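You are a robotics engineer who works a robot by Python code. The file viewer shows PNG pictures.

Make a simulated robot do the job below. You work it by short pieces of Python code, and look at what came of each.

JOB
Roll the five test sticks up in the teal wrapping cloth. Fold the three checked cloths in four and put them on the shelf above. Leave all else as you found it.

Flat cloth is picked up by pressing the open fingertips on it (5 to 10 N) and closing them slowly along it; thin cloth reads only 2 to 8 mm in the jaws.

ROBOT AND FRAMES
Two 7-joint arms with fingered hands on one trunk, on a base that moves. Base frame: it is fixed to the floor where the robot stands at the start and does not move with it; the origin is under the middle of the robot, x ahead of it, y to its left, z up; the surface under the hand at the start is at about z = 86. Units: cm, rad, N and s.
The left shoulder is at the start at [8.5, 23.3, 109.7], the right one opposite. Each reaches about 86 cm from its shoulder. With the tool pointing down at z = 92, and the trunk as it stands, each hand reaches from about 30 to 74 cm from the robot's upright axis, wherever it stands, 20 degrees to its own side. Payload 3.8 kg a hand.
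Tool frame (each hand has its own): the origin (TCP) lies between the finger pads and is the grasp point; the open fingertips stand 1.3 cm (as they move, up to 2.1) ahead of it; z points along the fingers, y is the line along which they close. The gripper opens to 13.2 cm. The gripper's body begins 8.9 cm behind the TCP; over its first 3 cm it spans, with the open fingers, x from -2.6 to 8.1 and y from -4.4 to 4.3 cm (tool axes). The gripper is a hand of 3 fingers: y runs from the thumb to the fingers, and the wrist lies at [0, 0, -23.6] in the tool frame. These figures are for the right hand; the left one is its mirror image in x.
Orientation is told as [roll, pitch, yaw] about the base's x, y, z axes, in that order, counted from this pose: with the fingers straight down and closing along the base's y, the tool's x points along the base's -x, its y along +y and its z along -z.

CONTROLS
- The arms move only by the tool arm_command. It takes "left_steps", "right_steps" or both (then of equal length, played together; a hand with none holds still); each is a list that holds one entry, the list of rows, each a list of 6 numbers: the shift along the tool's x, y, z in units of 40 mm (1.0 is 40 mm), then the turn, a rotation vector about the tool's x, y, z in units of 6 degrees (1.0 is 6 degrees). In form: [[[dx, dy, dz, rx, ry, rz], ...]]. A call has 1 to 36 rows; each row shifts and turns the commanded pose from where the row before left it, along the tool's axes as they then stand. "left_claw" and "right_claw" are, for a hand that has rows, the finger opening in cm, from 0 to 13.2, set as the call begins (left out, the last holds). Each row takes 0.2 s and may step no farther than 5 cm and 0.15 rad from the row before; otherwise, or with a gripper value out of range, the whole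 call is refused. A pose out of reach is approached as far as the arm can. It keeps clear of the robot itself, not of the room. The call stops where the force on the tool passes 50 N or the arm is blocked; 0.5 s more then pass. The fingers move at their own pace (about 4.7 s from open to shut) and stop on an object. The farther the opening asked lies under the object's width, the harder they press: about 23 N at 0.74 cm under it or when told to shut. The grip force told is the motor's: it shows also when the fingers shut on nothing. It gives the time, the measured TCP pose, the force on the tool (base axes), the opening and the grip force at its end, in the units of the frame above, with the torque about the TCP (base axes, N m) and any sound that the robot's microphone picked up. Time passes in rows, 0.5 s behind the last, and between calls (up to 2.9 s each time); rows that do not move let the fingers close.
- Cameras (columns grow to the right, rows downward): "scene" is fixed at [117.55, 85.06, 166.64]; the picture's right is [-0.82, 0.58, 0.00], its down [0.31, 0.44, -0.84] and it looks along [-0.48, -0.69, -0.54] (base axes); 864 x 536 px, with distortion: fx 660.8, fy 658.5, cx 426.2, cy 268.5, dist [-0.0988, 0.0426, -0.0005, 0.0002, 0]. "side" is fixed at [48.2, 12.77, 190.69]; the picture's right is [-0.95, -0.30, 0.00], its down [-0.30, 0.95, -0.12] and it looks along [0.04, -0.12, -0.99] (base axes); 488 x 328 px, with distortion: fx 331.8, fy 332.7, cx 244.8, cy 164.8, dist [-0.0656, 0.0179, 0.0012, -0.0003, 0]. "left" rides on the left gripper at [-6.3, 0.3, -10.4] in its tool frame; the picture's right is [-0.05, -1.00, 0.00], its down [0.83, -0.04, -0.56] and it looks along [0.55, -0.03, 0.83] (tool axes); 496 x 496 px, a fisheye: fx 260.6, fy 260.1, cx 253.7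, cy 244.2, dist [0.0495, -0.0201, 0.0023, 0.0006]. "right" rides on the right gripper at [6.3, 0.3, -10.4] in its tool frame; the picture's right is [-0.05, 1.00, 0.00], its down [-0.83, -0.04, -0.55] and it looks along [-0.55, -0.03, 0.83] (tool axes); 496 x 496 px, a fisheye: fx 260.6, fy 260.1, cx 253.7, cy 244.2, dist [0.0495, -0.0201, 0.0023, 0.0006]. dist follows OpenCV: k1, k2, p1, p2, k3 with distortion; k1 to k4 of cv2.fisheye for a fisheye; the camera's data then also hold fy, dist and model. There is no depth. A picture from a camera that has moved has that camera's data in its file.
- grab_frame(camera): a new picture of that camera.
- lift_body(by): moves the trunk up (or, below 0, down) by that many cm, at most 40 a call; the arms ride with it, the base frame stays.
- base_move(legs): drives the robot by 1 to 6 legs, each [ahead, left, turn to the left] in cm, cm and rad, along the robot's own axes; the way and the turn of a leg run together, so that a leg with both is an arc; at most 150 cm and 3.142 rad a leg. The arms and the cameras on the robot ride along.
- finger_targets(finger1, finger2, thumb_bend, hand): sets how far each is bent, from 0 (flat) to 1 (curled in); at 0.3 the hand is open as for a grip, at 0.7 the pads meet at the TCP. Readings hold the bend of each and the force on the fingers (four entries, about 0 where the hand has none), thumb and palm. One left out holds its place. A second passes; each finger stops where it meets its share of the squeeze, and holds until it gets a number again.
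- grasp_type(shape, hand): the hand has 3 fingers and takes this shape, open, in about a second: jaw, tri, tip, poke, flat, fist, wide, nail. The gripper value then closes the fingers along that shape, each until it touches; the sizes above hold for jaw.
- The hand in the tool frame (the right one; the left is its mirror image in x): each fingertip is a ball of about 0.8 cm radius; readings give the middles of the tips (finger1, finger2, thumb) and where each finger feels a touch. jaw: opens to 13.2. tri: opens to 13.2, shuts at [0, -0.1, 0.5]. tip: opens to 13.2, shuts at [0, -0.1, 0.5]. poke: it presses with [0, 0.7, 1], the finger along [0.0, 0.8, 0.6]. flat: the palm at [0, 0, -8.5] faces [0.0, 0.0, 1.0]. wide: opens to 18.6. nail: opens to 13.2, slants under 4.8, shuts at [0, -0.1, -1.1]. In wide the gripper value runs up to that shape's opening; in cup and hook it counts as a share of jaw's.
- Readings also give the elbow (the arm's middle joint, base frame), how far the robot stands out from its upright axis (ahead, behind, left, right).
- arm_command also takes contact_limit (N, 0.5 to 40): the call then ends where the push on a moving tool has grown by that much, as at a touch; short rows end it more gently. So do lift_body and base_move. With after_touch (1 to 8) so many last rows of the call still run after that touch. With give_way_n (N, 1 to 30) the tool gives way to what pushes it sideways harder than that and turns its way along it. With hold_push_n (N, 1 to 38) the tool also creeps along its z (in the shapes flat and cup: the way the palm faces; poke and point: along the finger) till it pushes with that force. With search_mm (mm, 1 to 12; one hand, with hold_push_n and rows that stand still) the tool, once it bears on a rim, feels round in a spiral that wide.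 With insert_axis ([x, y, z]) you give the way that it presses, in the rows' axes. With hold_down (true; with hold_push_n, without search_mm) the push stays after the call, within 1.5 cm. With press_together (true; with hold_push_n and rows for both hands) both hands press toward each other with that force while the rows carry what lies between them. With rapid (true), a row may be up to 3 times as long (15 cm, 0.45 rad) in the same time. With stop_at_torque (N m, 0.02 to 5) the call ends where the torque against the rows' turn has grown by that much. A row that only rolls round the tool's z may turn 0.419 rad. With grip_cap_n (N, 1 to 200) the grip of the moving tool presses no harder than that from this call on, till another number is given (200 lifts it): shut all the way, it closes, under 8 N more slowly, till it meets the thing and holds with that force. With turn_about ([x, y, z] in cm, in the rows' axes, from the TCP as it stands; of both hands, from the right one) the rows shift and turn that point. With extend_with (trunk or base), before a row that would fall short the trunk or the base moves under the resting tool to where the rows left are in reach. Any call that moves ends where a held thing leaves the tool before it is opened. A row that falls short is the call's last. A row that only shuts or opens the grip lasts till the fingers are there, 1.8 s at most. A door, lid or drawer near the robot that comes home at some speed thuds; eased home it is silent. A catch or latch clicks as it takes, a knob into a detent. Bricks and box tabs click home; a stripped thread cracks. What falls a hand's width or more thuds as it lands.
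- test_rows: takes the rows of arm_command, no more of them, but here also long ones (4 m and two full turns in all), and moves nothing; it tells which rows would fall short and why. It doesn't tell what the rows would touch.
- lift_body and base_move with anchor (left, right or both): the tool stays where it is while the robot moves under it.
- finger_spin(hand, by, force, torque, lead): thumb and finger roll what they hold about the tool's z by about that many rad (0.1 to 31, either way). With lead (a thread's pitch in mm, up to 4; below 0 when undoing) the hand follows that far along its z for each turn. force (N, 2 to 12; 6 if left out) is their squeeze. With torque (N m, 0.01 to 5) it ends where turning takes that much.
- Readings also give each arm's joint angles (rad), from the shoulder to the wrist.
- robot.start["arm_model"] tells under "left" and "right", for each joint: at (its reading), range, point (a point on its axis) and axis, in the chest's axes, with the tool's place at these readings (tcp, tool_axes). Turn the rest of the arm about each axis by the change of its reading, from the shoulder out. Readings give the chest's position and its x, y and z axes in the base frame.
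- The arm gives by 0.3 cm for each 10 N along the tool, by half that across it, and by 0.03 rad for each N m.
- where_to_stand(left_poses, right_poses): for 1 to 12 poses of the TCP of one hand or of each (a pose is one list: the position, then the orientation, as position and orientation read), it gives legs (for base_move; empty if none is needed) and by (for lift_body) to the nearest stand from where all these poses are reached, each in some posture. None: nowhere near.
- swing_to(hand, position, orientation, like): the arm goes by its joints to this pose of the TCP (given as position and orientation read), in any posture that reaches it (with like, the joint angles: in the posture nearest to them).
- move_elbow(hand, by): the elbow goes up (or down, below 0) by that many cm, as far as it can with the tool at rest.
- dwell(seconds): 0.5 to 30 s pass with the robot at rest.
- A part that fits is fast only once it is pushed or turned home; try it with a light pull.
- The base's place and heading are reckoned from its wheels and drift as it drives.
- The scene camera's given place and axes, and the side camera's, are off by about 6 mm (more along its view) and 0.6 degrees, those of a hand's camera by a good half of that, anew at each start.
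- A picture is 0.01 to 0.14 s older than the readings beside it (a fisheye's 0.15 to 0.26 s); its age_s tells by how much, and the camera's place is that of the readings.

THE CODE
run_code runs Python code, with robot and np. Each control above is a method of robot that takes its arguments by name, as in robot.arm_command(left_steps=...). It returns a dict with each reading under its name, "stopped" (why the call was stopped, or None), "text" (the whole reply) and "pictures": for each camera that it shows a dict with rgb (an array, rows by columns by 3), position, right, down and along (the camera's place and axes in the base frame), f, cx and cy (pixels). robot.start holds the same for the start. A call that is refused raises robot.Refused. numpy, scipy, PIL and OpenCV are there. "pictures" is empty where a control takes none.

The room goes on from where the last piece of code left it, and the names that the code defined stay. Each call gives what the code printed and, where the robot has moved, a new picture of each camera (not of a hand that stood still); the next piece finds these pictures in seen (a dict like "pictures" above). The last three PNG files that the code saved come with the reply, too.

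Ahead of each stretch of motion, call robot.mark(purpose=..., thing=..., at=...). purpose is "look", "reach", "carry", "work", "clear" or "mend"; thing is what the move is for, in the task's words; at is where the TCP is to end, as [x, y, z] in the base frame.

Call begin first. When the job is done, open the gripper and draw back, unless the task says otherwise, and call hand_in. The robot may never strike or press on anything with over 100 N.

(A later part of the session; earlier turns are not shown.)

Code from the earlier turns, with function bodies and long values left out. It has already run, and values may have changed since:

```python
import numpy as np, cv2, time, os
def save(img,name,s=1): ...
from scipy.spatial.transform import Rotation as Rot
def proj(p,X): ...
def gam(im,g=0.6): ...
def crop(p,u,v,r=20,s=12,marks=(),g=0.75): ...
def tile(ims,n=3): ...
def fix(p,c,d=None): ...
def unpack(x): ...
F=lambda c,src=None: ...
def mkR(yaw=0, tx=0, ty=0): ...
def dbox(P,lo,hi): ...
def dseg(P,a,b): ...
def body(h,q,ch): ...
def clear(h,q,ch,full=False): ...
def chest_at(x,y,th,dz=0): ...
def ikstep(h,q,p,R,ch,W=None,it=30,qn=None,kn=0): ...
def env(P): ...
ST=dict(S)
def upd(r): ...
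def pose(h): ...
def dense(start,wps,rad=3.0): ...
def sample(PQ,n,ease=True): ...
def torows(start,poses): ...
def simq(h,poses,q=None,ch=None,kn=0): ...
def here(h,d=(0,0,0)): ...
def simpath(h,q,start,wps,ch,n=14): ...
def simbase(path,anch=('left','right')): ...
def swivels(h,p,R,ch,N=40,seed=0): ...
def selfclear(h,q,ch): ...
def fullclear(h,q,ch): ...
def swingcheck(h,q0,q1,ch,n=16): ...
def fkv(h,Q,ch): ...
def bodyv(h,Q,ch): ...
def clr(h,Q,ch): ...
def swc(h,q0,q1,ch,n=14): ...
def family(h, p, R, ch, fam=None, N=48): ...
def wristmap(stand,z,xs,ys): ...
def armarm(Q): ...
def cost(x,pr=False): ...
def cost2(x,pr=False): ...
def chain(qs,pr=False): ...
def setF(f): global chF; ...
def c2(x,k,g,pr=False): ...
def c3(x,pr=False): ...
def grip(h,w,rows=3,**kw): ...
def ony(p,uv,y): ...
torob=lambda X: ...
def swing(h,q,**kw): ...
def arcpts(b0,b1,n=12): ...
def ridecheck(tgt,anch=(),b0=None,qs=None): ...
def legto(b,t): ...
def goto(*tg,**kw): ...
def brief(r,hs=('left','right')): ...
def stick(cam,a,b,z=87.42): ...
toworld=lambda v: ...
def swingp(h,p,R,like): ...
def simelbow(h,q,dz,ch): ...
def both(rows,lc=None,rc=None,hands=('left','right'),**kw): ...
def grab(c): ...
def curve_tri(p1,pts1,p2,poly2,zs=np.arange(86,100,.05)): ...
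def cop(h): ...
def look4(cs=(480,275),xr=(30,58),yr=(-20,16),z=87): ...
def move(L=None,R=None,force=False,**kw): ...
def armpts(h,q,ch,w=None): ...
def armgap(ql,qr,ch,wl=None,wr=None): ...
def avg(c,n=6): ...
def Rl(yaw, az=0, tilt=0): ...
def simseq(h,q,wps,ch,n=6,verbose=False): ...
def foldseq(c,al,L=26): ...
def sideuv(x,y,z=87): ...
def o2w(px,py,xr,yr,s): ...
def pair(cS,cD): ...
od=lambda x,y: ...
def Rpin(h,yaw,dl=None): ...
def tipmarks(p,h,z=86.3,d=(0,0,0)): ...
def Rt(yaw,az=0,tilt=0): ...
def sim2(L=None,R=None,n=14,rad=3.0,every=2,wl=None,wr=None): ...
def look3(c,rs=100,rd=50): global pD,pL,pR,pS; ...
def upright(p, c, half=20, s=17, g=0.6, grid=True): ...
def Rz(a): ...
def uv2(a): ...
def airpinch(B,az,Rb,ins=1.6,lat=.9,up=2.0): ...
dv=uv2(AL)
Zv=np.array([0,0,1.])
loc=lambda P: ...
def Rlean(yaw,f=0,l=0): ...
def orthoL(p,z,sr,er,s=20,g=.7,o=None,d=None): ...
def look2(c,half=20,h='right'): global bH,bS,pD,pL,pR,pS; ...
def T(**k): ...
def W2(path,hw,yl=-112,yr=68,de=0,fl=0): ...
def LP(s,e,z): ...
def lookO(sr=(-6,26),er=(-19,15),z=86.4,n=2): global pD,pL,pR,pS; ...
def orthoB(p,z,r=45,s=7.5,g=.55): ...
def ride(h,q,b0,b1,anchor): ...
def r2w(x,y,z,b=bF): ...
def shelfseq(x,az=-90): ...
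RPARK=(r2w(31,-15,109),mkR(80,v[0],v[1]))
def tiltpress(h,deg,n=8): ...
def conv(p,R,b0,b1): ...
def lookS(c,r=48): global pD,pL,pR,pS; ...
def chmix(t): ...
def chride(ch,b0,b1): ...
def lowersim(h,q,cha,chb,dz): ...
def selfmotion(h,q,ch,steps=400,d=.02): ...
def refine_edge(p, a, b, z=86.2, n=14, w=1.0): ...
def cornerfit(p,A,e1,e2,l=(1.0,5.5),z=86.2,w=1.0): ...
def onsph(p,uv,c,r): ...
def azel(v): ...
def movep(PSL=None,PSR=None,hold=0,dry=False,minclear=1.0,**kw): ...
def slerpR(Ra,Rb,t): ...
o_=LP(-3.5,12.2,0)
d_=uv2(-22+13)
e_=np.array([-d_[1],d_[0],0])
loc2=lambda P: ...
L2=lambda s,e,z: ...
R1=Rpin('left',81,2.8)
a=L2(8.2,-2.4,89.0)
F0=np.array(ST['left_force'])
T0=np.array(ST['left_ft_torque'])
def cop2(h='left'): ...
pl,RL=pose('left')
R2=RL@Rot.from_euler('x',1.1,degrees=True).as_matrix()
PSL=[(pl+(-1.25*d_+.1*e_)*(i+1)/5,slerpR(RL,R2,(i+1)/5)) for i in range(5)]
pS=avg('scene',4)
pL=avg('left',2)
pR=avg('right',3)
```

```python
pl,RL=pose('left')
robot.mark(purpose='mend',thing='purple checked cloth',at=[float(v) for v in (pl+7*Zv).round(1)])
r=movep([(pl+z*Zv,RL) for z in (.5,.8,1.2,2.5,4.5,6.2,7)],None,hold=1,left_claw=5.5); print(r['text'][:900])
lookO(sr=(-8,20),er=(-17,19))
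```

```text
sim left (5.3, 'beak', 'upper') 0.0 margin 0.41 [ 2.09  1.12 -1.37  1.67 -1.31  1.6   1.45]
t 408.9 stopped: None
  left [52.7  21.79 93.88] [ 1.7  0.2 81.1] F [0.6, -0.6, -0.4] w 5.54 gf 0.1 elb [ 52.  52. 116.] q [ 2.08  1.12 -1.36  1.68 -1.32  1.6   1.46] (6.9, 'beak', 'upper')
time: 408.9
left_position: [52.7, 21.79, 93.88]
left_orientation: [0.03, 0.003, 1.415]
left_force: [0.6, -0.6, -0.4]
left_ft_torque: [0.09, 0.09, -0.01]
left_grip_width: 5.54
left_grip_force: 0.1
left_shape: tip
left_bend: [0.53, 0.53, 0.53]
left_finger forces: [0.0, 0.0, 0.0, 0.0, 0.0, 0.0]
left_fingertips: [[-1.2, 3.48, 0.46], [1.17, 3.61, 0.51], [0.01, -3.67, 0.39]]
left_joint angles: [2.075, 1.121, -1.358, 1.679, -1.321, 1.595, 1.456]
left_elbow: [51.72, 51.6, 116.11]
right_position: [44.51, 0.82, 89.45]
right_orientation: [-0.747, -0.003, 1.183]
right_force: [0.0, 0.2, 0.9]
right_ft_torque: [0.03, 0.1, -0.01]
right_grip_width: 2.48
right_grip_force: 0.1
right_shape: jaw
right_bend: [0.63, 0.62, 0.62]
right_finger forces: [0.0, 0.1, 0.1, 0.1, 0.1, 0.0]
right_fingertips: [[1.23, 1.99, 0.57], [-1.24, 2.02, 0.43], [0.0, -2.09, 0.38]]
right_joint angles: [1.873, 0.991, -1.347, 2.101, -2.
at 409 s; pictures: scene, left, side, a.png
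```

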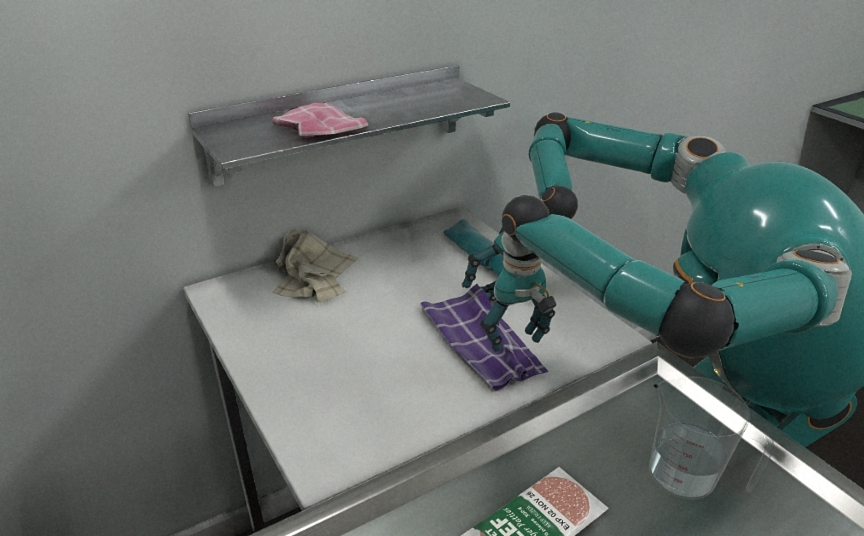

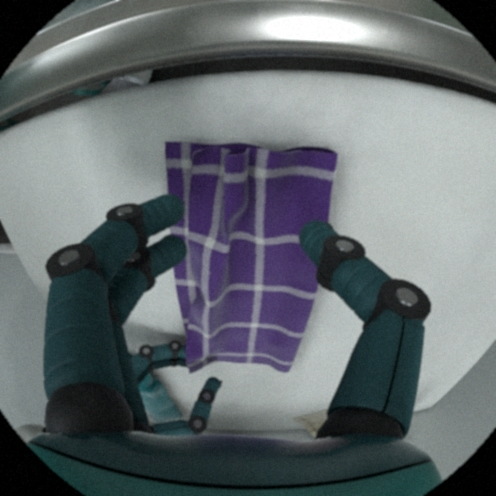

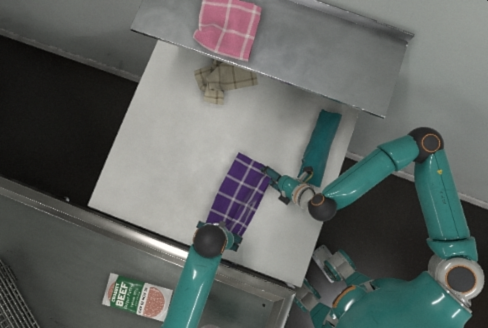

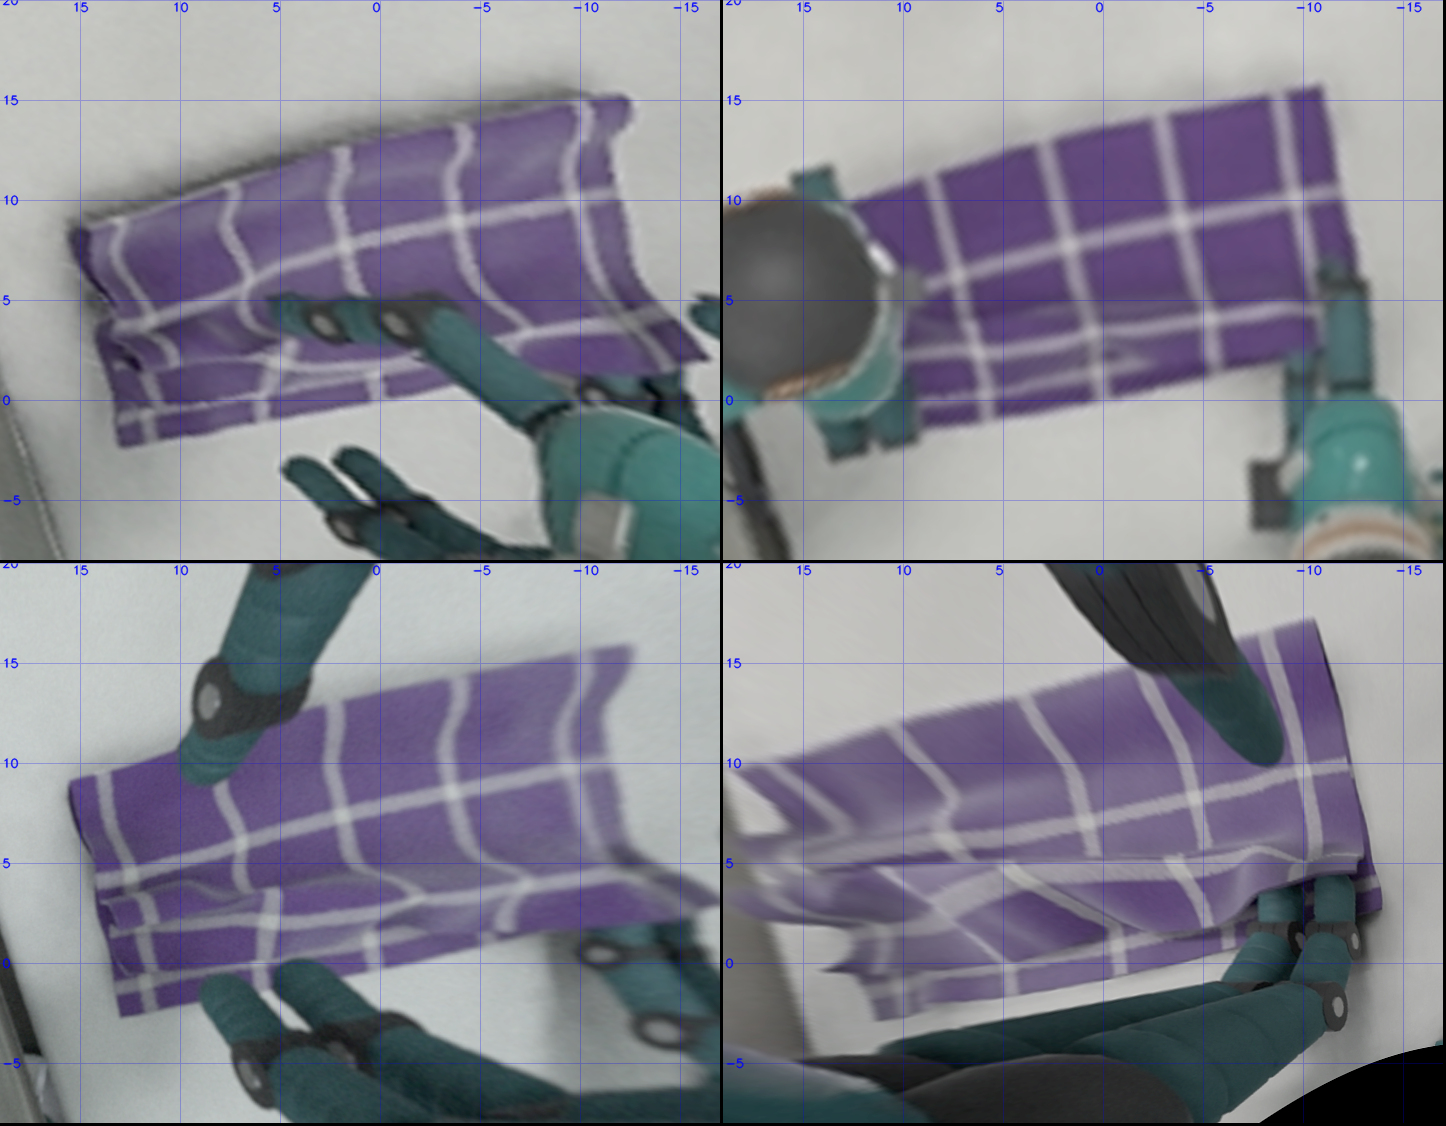

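```python
pL=avg('left',6); pS=avg('scene',8); pR=avg('right',5)
save(tile([crop(pL,250,200,r=100,s=4,g=.55),crop(pS,512,362,r=40,s=10,g=.5),crop(pR,275,355,r=66,s=6,g=.55),crop(pR,270,230,r=100,s=4,g=.55)],2),'a.png')
```

```text
at 409 s; pictures: a.png
```

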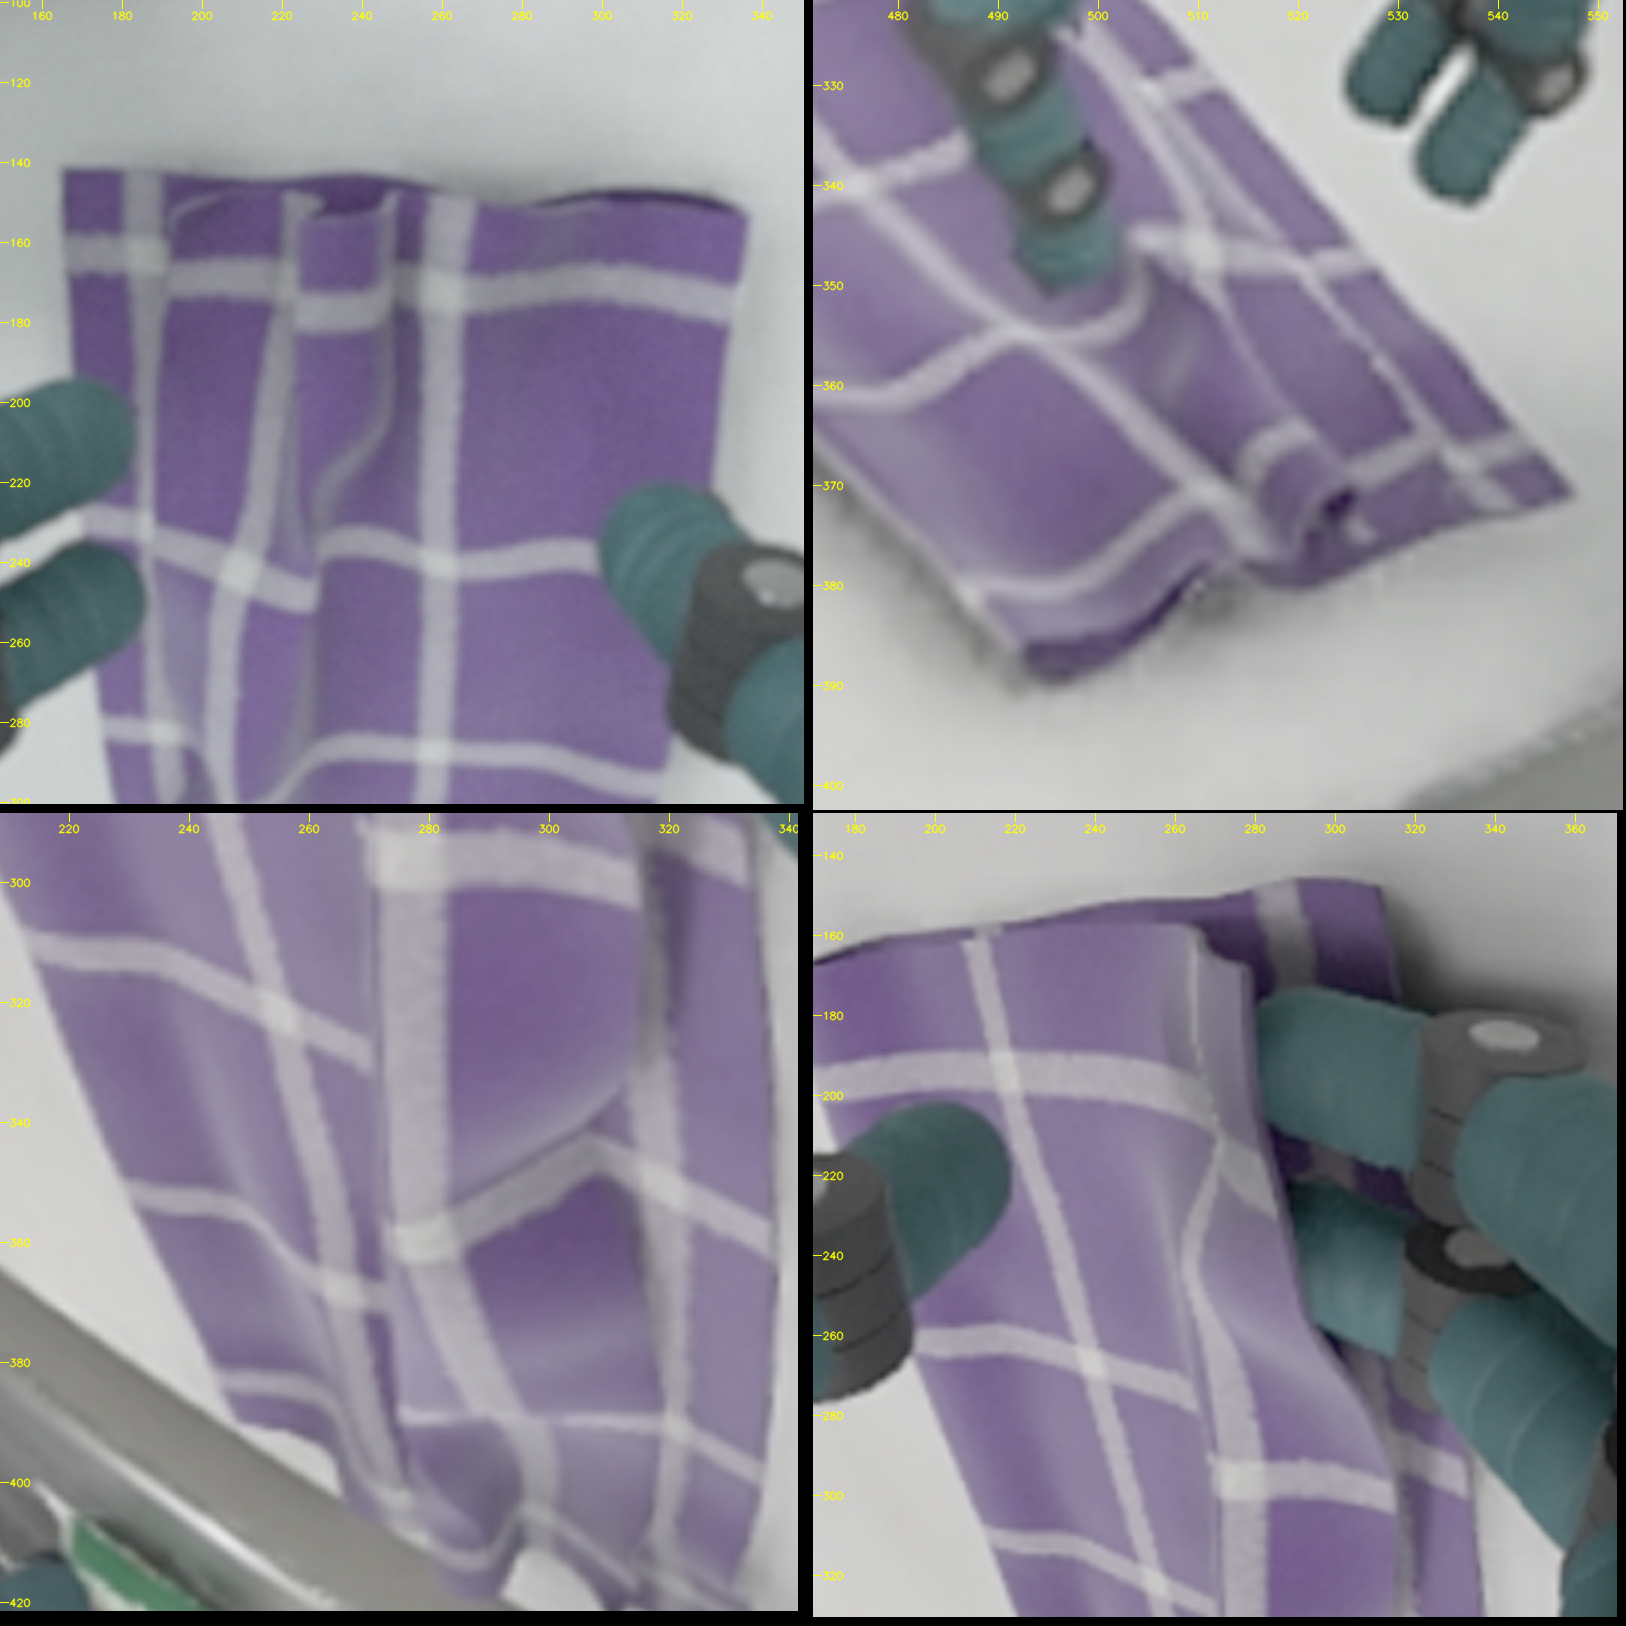

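```python
pr,RR_=pose('right'); pl,RL=pose('left')
Cc=LP(6.8,1.2,0)
WR=[(pr-3.5*dv+.3*Zv,RR_),(pr-8*dv+6*Zv,Rlean(70,32,0)),((27,5,104),Rt(76,0,22)),RPARK]
WL=[(pl+[0,-2,2],Rt(70)),(Cc+[0,1.5,95],Rt(0)),(Cc+91.5*Zv,Rpin('left',-9,1.0))]
Q=sim2(L=WL,R=WR,n=16,wl=5.5,wr=2.4)
print(clear('right',Q['right'][-1][0],chest_at(-0.3,20.3,-1.14)))
```

```text
l [53. 20. 95.] q[ 2.11  1.07 -1.34  1.63 -1.33  1.63  1.3 ] e0.0 (7.3, 'beak', 'upper') self18 | r [41.  2. 90.] q[ 1.89  1.03 -1.33  2.21 -2.28  1.4   1.51] e0.0 (8.8, 'table', 'hand') self16 |  (15.1, 'fing', 'hand')
l [53. 19. 96.] q[ 2.11  1.03 -1.33  1.59 -1.34  1.64  1.09] e0.0 (7.4, 'beak', 'upper') self18 | r [38.  3. 94.] q[ 1.98  1.07 -1.27  2.25 -2.04  1.46  1.45] e0.0 (9.4, 'shelf', 'fore') self16 |  (15.7, 'hand', 'hand')
l [52. 17. 96.] q[ 2.11  0.99 -1.32  1.55 -1.35  1.65  0.88] e0.0 (7.3, 'beak', 'upper') self17 | r [35.  4. 97.] q[ 2.05  1.14 -1.19  2.28 -1.8   1.49  1.38] e0.0 (9.8, 'shelf', 'fore') self16 |  (16.3, 'hand', 'fing')
l [52. 16. 95.] q[ 2.1   0.94 -1.31  1.51 -1.37  1.66  0.67] e0.0 (7.2, 'beak', 'upper') self17 | r [ 32.   4. 100.] q[ 2.09  1.24 -1.1   2.31 -1.59  1.49  1.29] e0.0 (11.6, 'shelf', 'fore') self16 |  (17.1, 'hand', 'fing')
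l [52. 15. 95.] q[ 2.1   0.9  -1.31  1.47 -1.38  1.66  0.45] e0.0 (7.2, 'beak', 'upper') self17 | r [ 28.   5. 103.] q[ 2.12  1.34 -1.01  2.32 -1.37  1.5   1.21] e0.0 (11.4, 'wall', 'upper') self16 |  (18.8, 'hand', 'fing')
l [52. 14. 95.] q[ 2.1   0.86 -1.3   1.42 -1.39  1.67  0.24] e0.0 (7.2, 'beak', 'upper') self16 | r [ 24.   6. 106.] q[ 2.17  1.41 -0.94  2.34 -1.17  1.53  1.16] e0.0 (11.2, 'wall', 'upper') self13 |  (21.2, 'hand', 'fing')
l [52. 12. 94.] q[ 2.09  0.81 -1.3   1.37 -1.41  1.66  0.02] e0.0 (7.1, 'beak', 'upper') self16 | r [ 20.   7. 108.] q[ 2.21  1.47 -0.87  2.35 -0.99  1.57  1.14] e0.0 (11.3, 'wall', 'upper') self11 |  (24.4, 'hand', 'fing')
l [52. 11. 91.] q[ 2.06  0.76 -1.32  1.33 -1.45  1.63 -0.12] e0.0 (6.6, 'beak', 'upper') self15 | r [ 17.   8. 109.] q[ 2.24  1.51 -0.84  2.35 -0.87  1.6   1.13] e0.0 (11.4, 'wall', 'upper') self9 |  (26.7, 'hand', 'fing')
(4.2, 'wall', 'upper')
at 409 s; pictures: none, as the robot has not moved
```

```python
Cc=LP(6.3,1.0,0)
WL=[(pl+[0,-2,2],Rt(70)),(Cc+[0,1.5,95],Rt(0)),(Cc+92*Zv,Rpin('left',-9,1.0))]
robot.mark(purpose='reach',thing='purple checked cloth',at=[float(v) for v in (Cc+88*Zv).round(1)])
move(L=WL,R=WR,n=16,hold=1)
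pL=avg('left',4); pS=avg('scene',4); pD=avg('side',3)
save(tile([orthoL(p,86.5,(-3,17),(-30,3),27,o=o_,d=d_) for p in (pL,pS,pD)]+[crop(pL,248,200,r=135,s=2,g=.6)],2),'a.png')
```

```text
t 412.6 stopped: None
  left [51.28 11.04 91.94] [ 1.1 -0.3 -9. ] F [0.0, -0.5, 0.1] w 5.54 gf 0.1 elb [ 50.  40. 114.] q [ 2.08  0.76 -1.33  1.35 -1.44  1.64 -0.1 ] (6.8, 'beak', 'upper')
  right [ 17.38   8.09 108.92] [-13.6  -9.6  81. ] F [0.4, -0.3, 0.1] w 2.47 gf 0.1 elb [ -6. -17. 121.] q [ 2.23  1.51 -0.82  2.36 -0.88  1.59  1.13] (11.3, 'wall', 'upper')
at 413 s; pictures: scene, right, left, side, a.png
```

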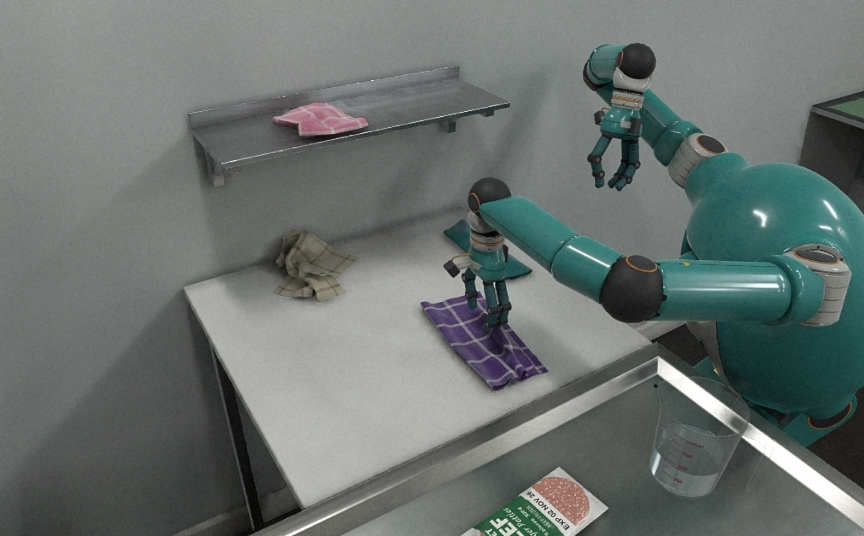

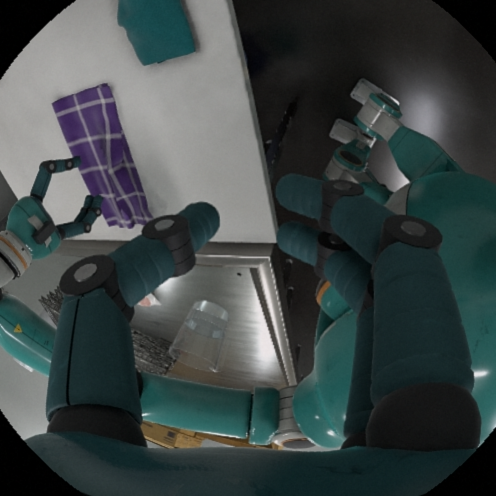

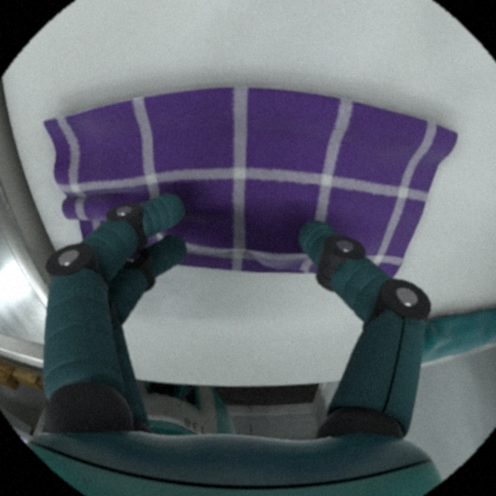

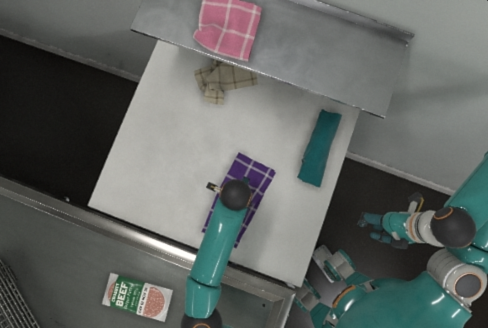

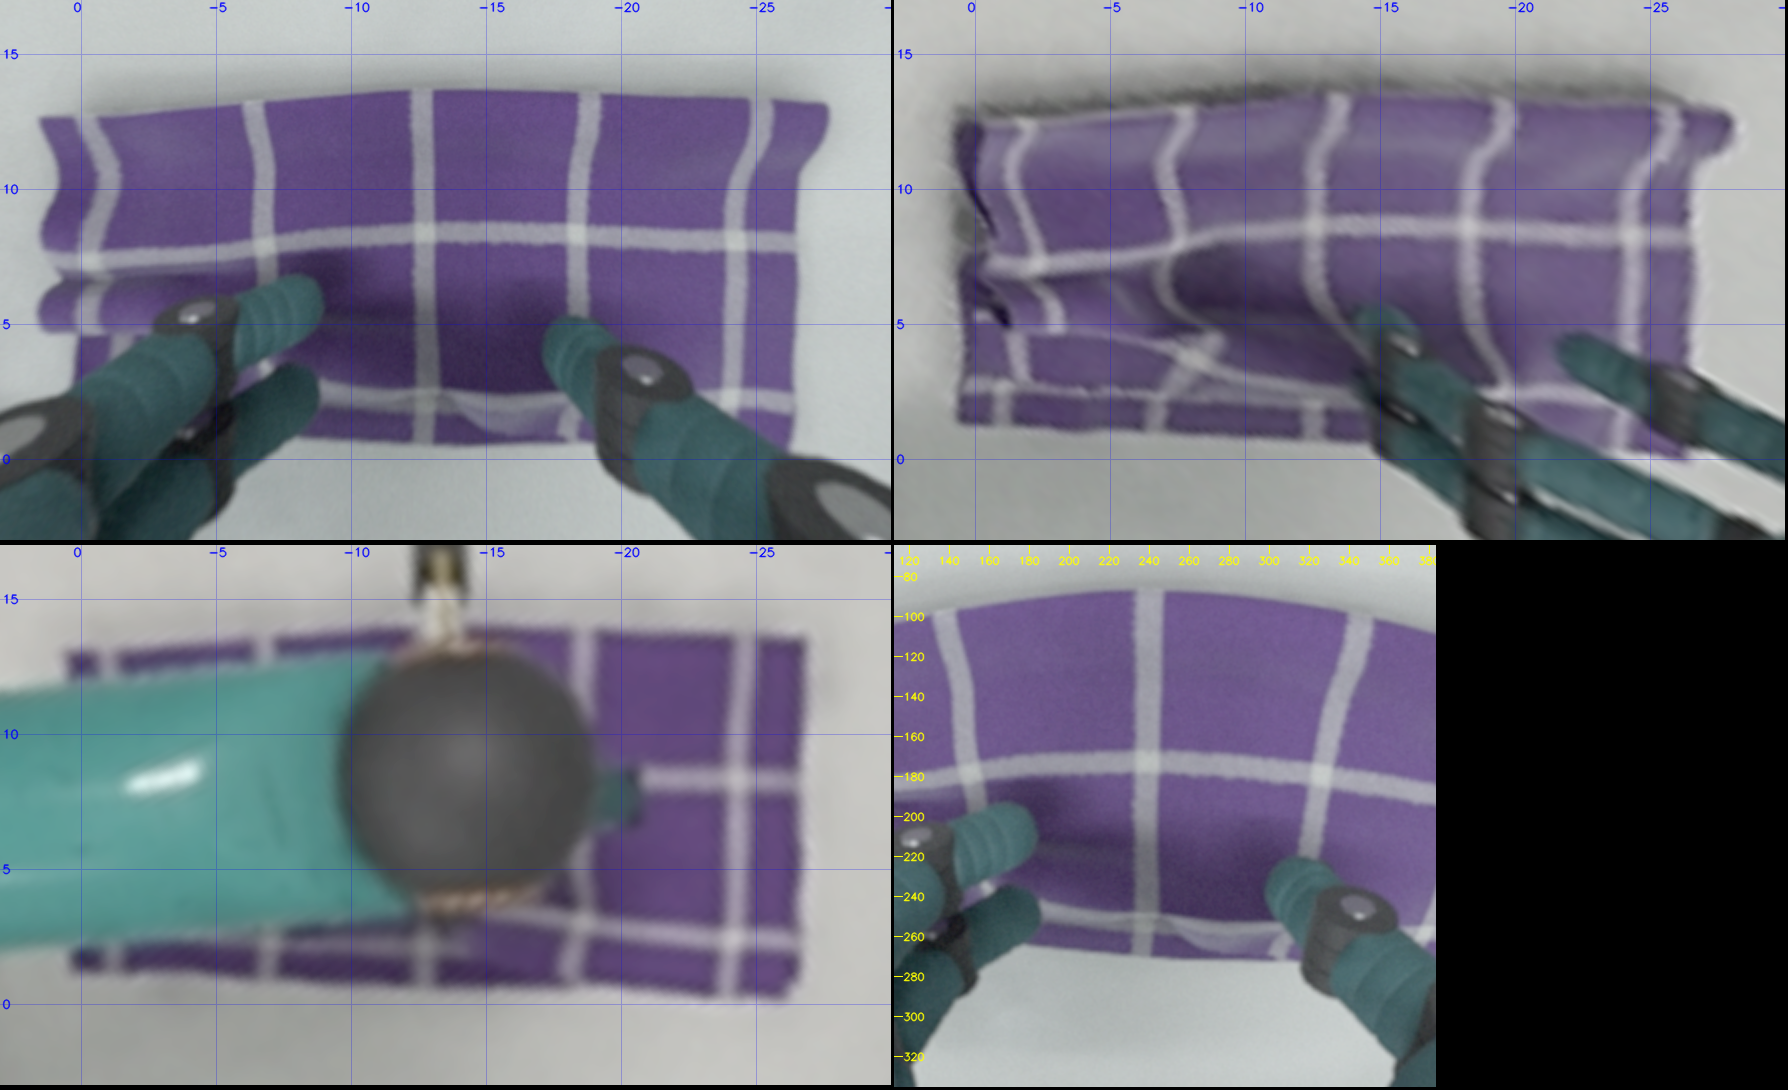

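```python
tgt=L2(7.4,-13.0,88.0); R3=Rpin('left',-9.5,1.2)
move(L=[(tgt+1.8*Zv,R3),(tgt,R3)],n=4,rad=1,hold=1)
F0=np.array(ST['left_force']); T0=np.array(ST['left_ft_torque']); print(F0,T0)
both(4,hands=('left',),hold_push_n=8); print(cop2(),cop('left'),ST['left_finger forces'])
```

```text
t 413.8 stopped: None
  left [51.57 11.09 88.  ] [ 1.1 -0.3 -9.5] F [0.0, -0.9, 0.0] w 5.54 gf 0.1 elb [ 50.  40. 112.] q [ 2.01  0.75 -1.35  1.36 -1.48  1.58 -0.11] (5.6, 'beak', 'upper')
[ 0.  -0.9  0. ] [0.15 0.   0.  ]
t 415.1 stopped: None
  left [51.54 11.05 87.46] [ 0.7  0.  -9.5] F [0.3, 0.0, 9.8] w 5.51 gf 0.0 elb [ 50.  41. 111.] q [ 2.    0.75 -1.35  1.36 -1.48  1.56 -0.11] (5.4, 'beak', 'upper')
(array([ 0.07, -3.56]), array([0.3, 0.9, 9.8])) [ 0.34 -1.92] [0.0, 0.1, 0.0, 0.0, 0.0, 0.1]
at 415 s; pictures: scene, left, side
```

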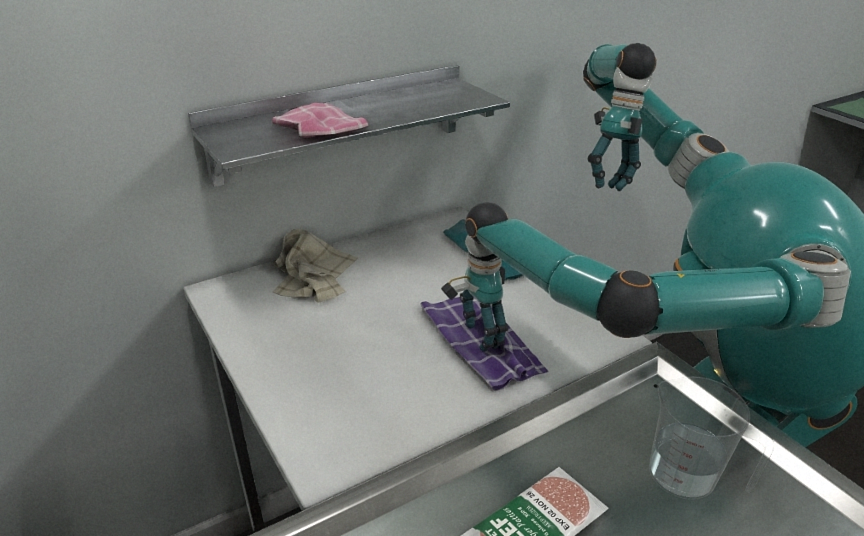

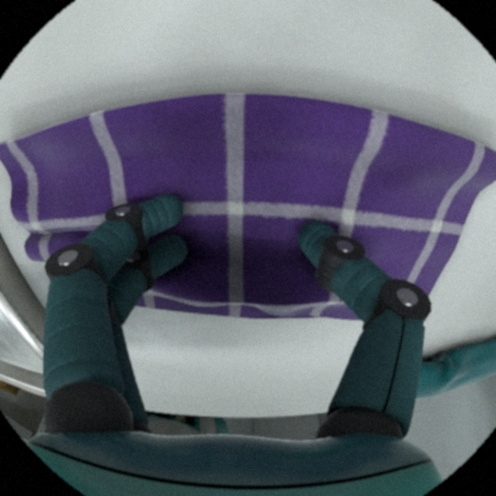

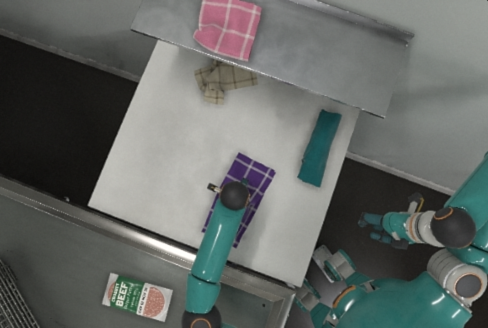

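```python
tiltpress('left',-.7); print(cop2())
```

```text
t 415.8 stopped: None
  left [51.55 11.1  87.47] [ 0.3 -0.1 -9.5] F [-0.6, 0.2, 8.3] w 5.47 gf 0.1 elb [ 50.  41. 111.] q [ 2.    0.76 -1.35  1.37 -1.49  1.56 -0.11] (5.3, 'beak', 'upper')
cop [ 0.25 -0.08]
(array([-0.07, -2.01]), array([-0.6,  1.1,  8.3]))
at 416 s; pictures: scene, side
```

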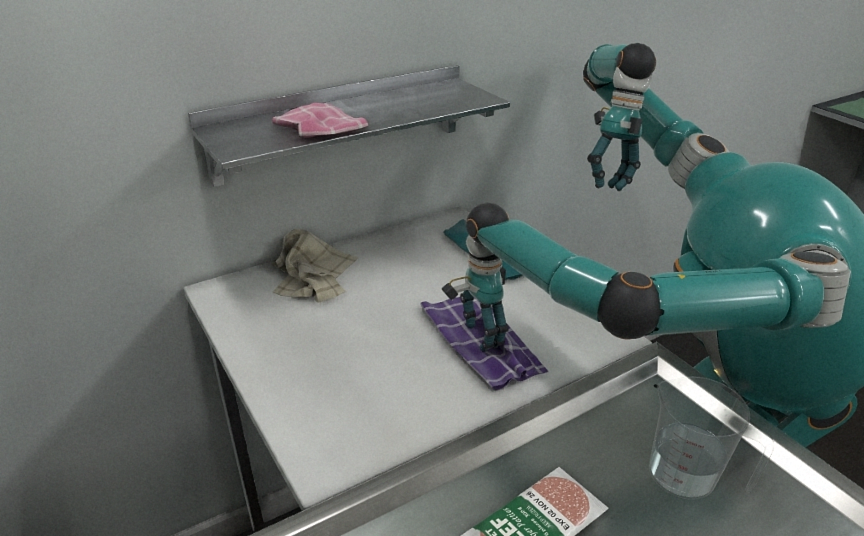

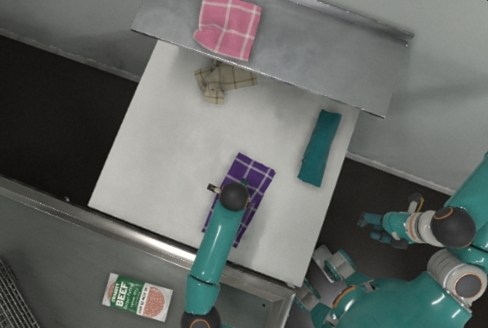

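```python
robot.mark(purpose='work',thing='purple checked cloth',at=[51.6,11.1,87.5])
r=upd(robot.arm_command(left_steps=[[[0,0,0,.25/6,0,0]]+[[0.]*6]*11],left_claw=0,hold_push_n=8)); brief(r,('left',))
pL=avg('left',3); pS=avg('scene',4); pR=avg('right',3)
save(tile([crop(pL,248,220,r=135,s=2,g=.6),crop(pS,490,340,r=67,s=4,g=.6),crop(pR,105,165,r=67,s=4,g=.6)],3),'a.png')
```

```text
t 418.7 stopped: None
  left [51.59 11.13 87.53] [ 0.2 -0.2 -9.5] F [0.1, -0.2, 7.4] w 0.0 gf 23.4 elb [ 50.  41. 111.] q [ 2.    0.76 -1.34  1.37 -1.49  1.56 -0.1 ] (5.3, 'beak', 'upper')
at 419 s; pictures: scene, left, side, a.png
```

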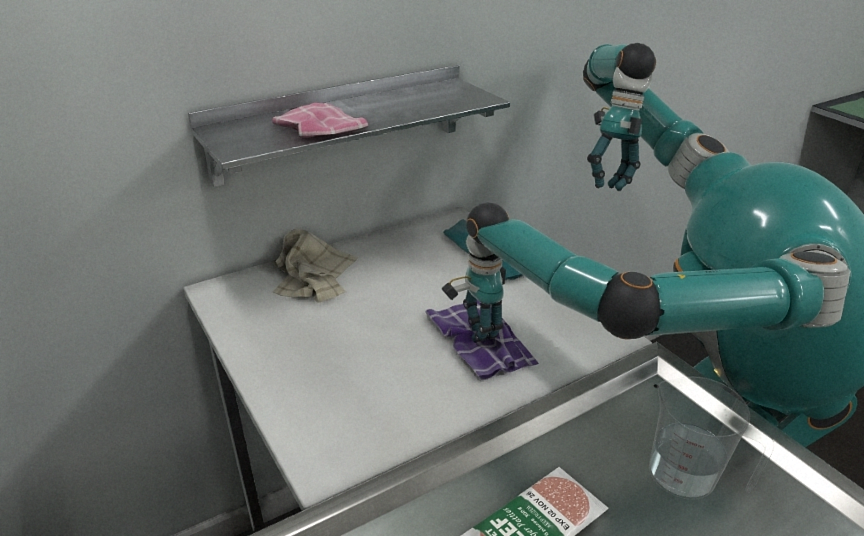

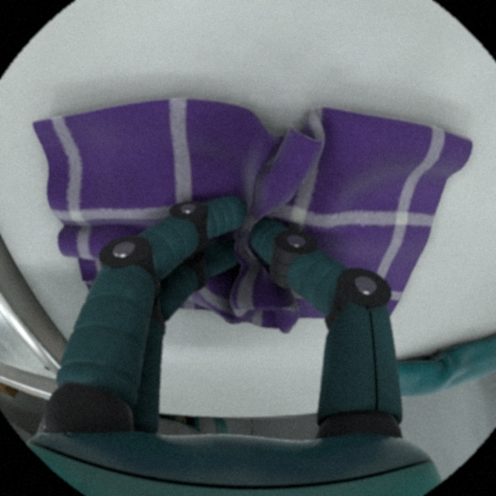

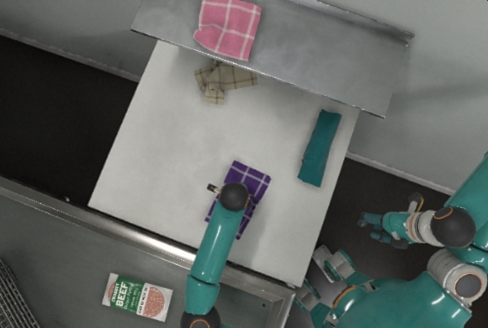

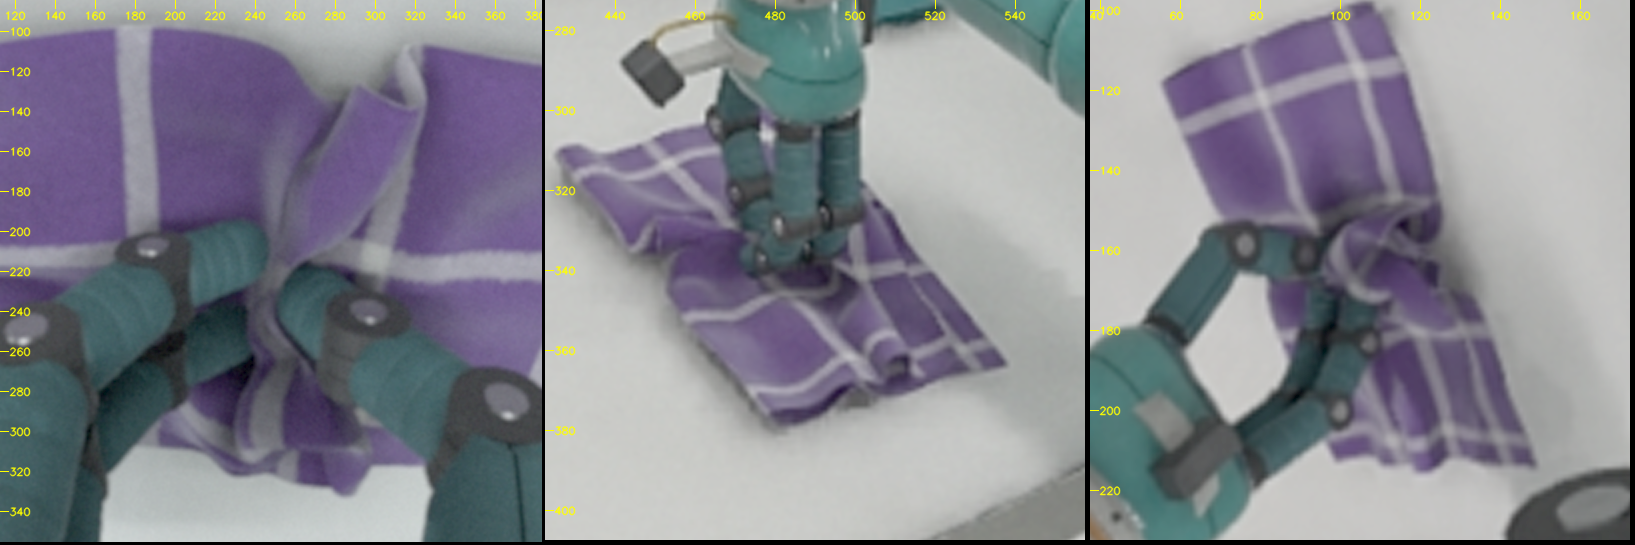

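```python
pl,RL=pose('left')
move(L=[(pl+8*Zv,RL),(np.array([51,13,105.]),Rt(-5,-40,5))],n=9,hold=3)
pL=avg('left',3); pS=avg('scene',4); pR=avg('right',4); pD=avg('side',2)
c=np.array([51,13,98.]); iR,bR=upright(pR,c,12,28); iS,bS=upright(pS,c,12,28)
save(tile([crop(pL,248,220,r=170,s=2,g=.6),iS,iR,crop(pD,*proj(pD,c[None])[0],r=42,s=8,g=.8)],2),'a.png')
```

```text
t 421.5 stopped: None
  left [ 51.09  13.04 104.62] [-2.8 -3.9 -4.9] F [-0.1, -0.2, -0.1] w 0.0 gf 23.5 elb [ 49.  43. 120.] q [ 2.24  0.86 -1.22  1.39 -1.37  1.78 -0.01] (9.8, 'beak', 'upper')
at 422 s; pictures: scene, left, side, a.png
```

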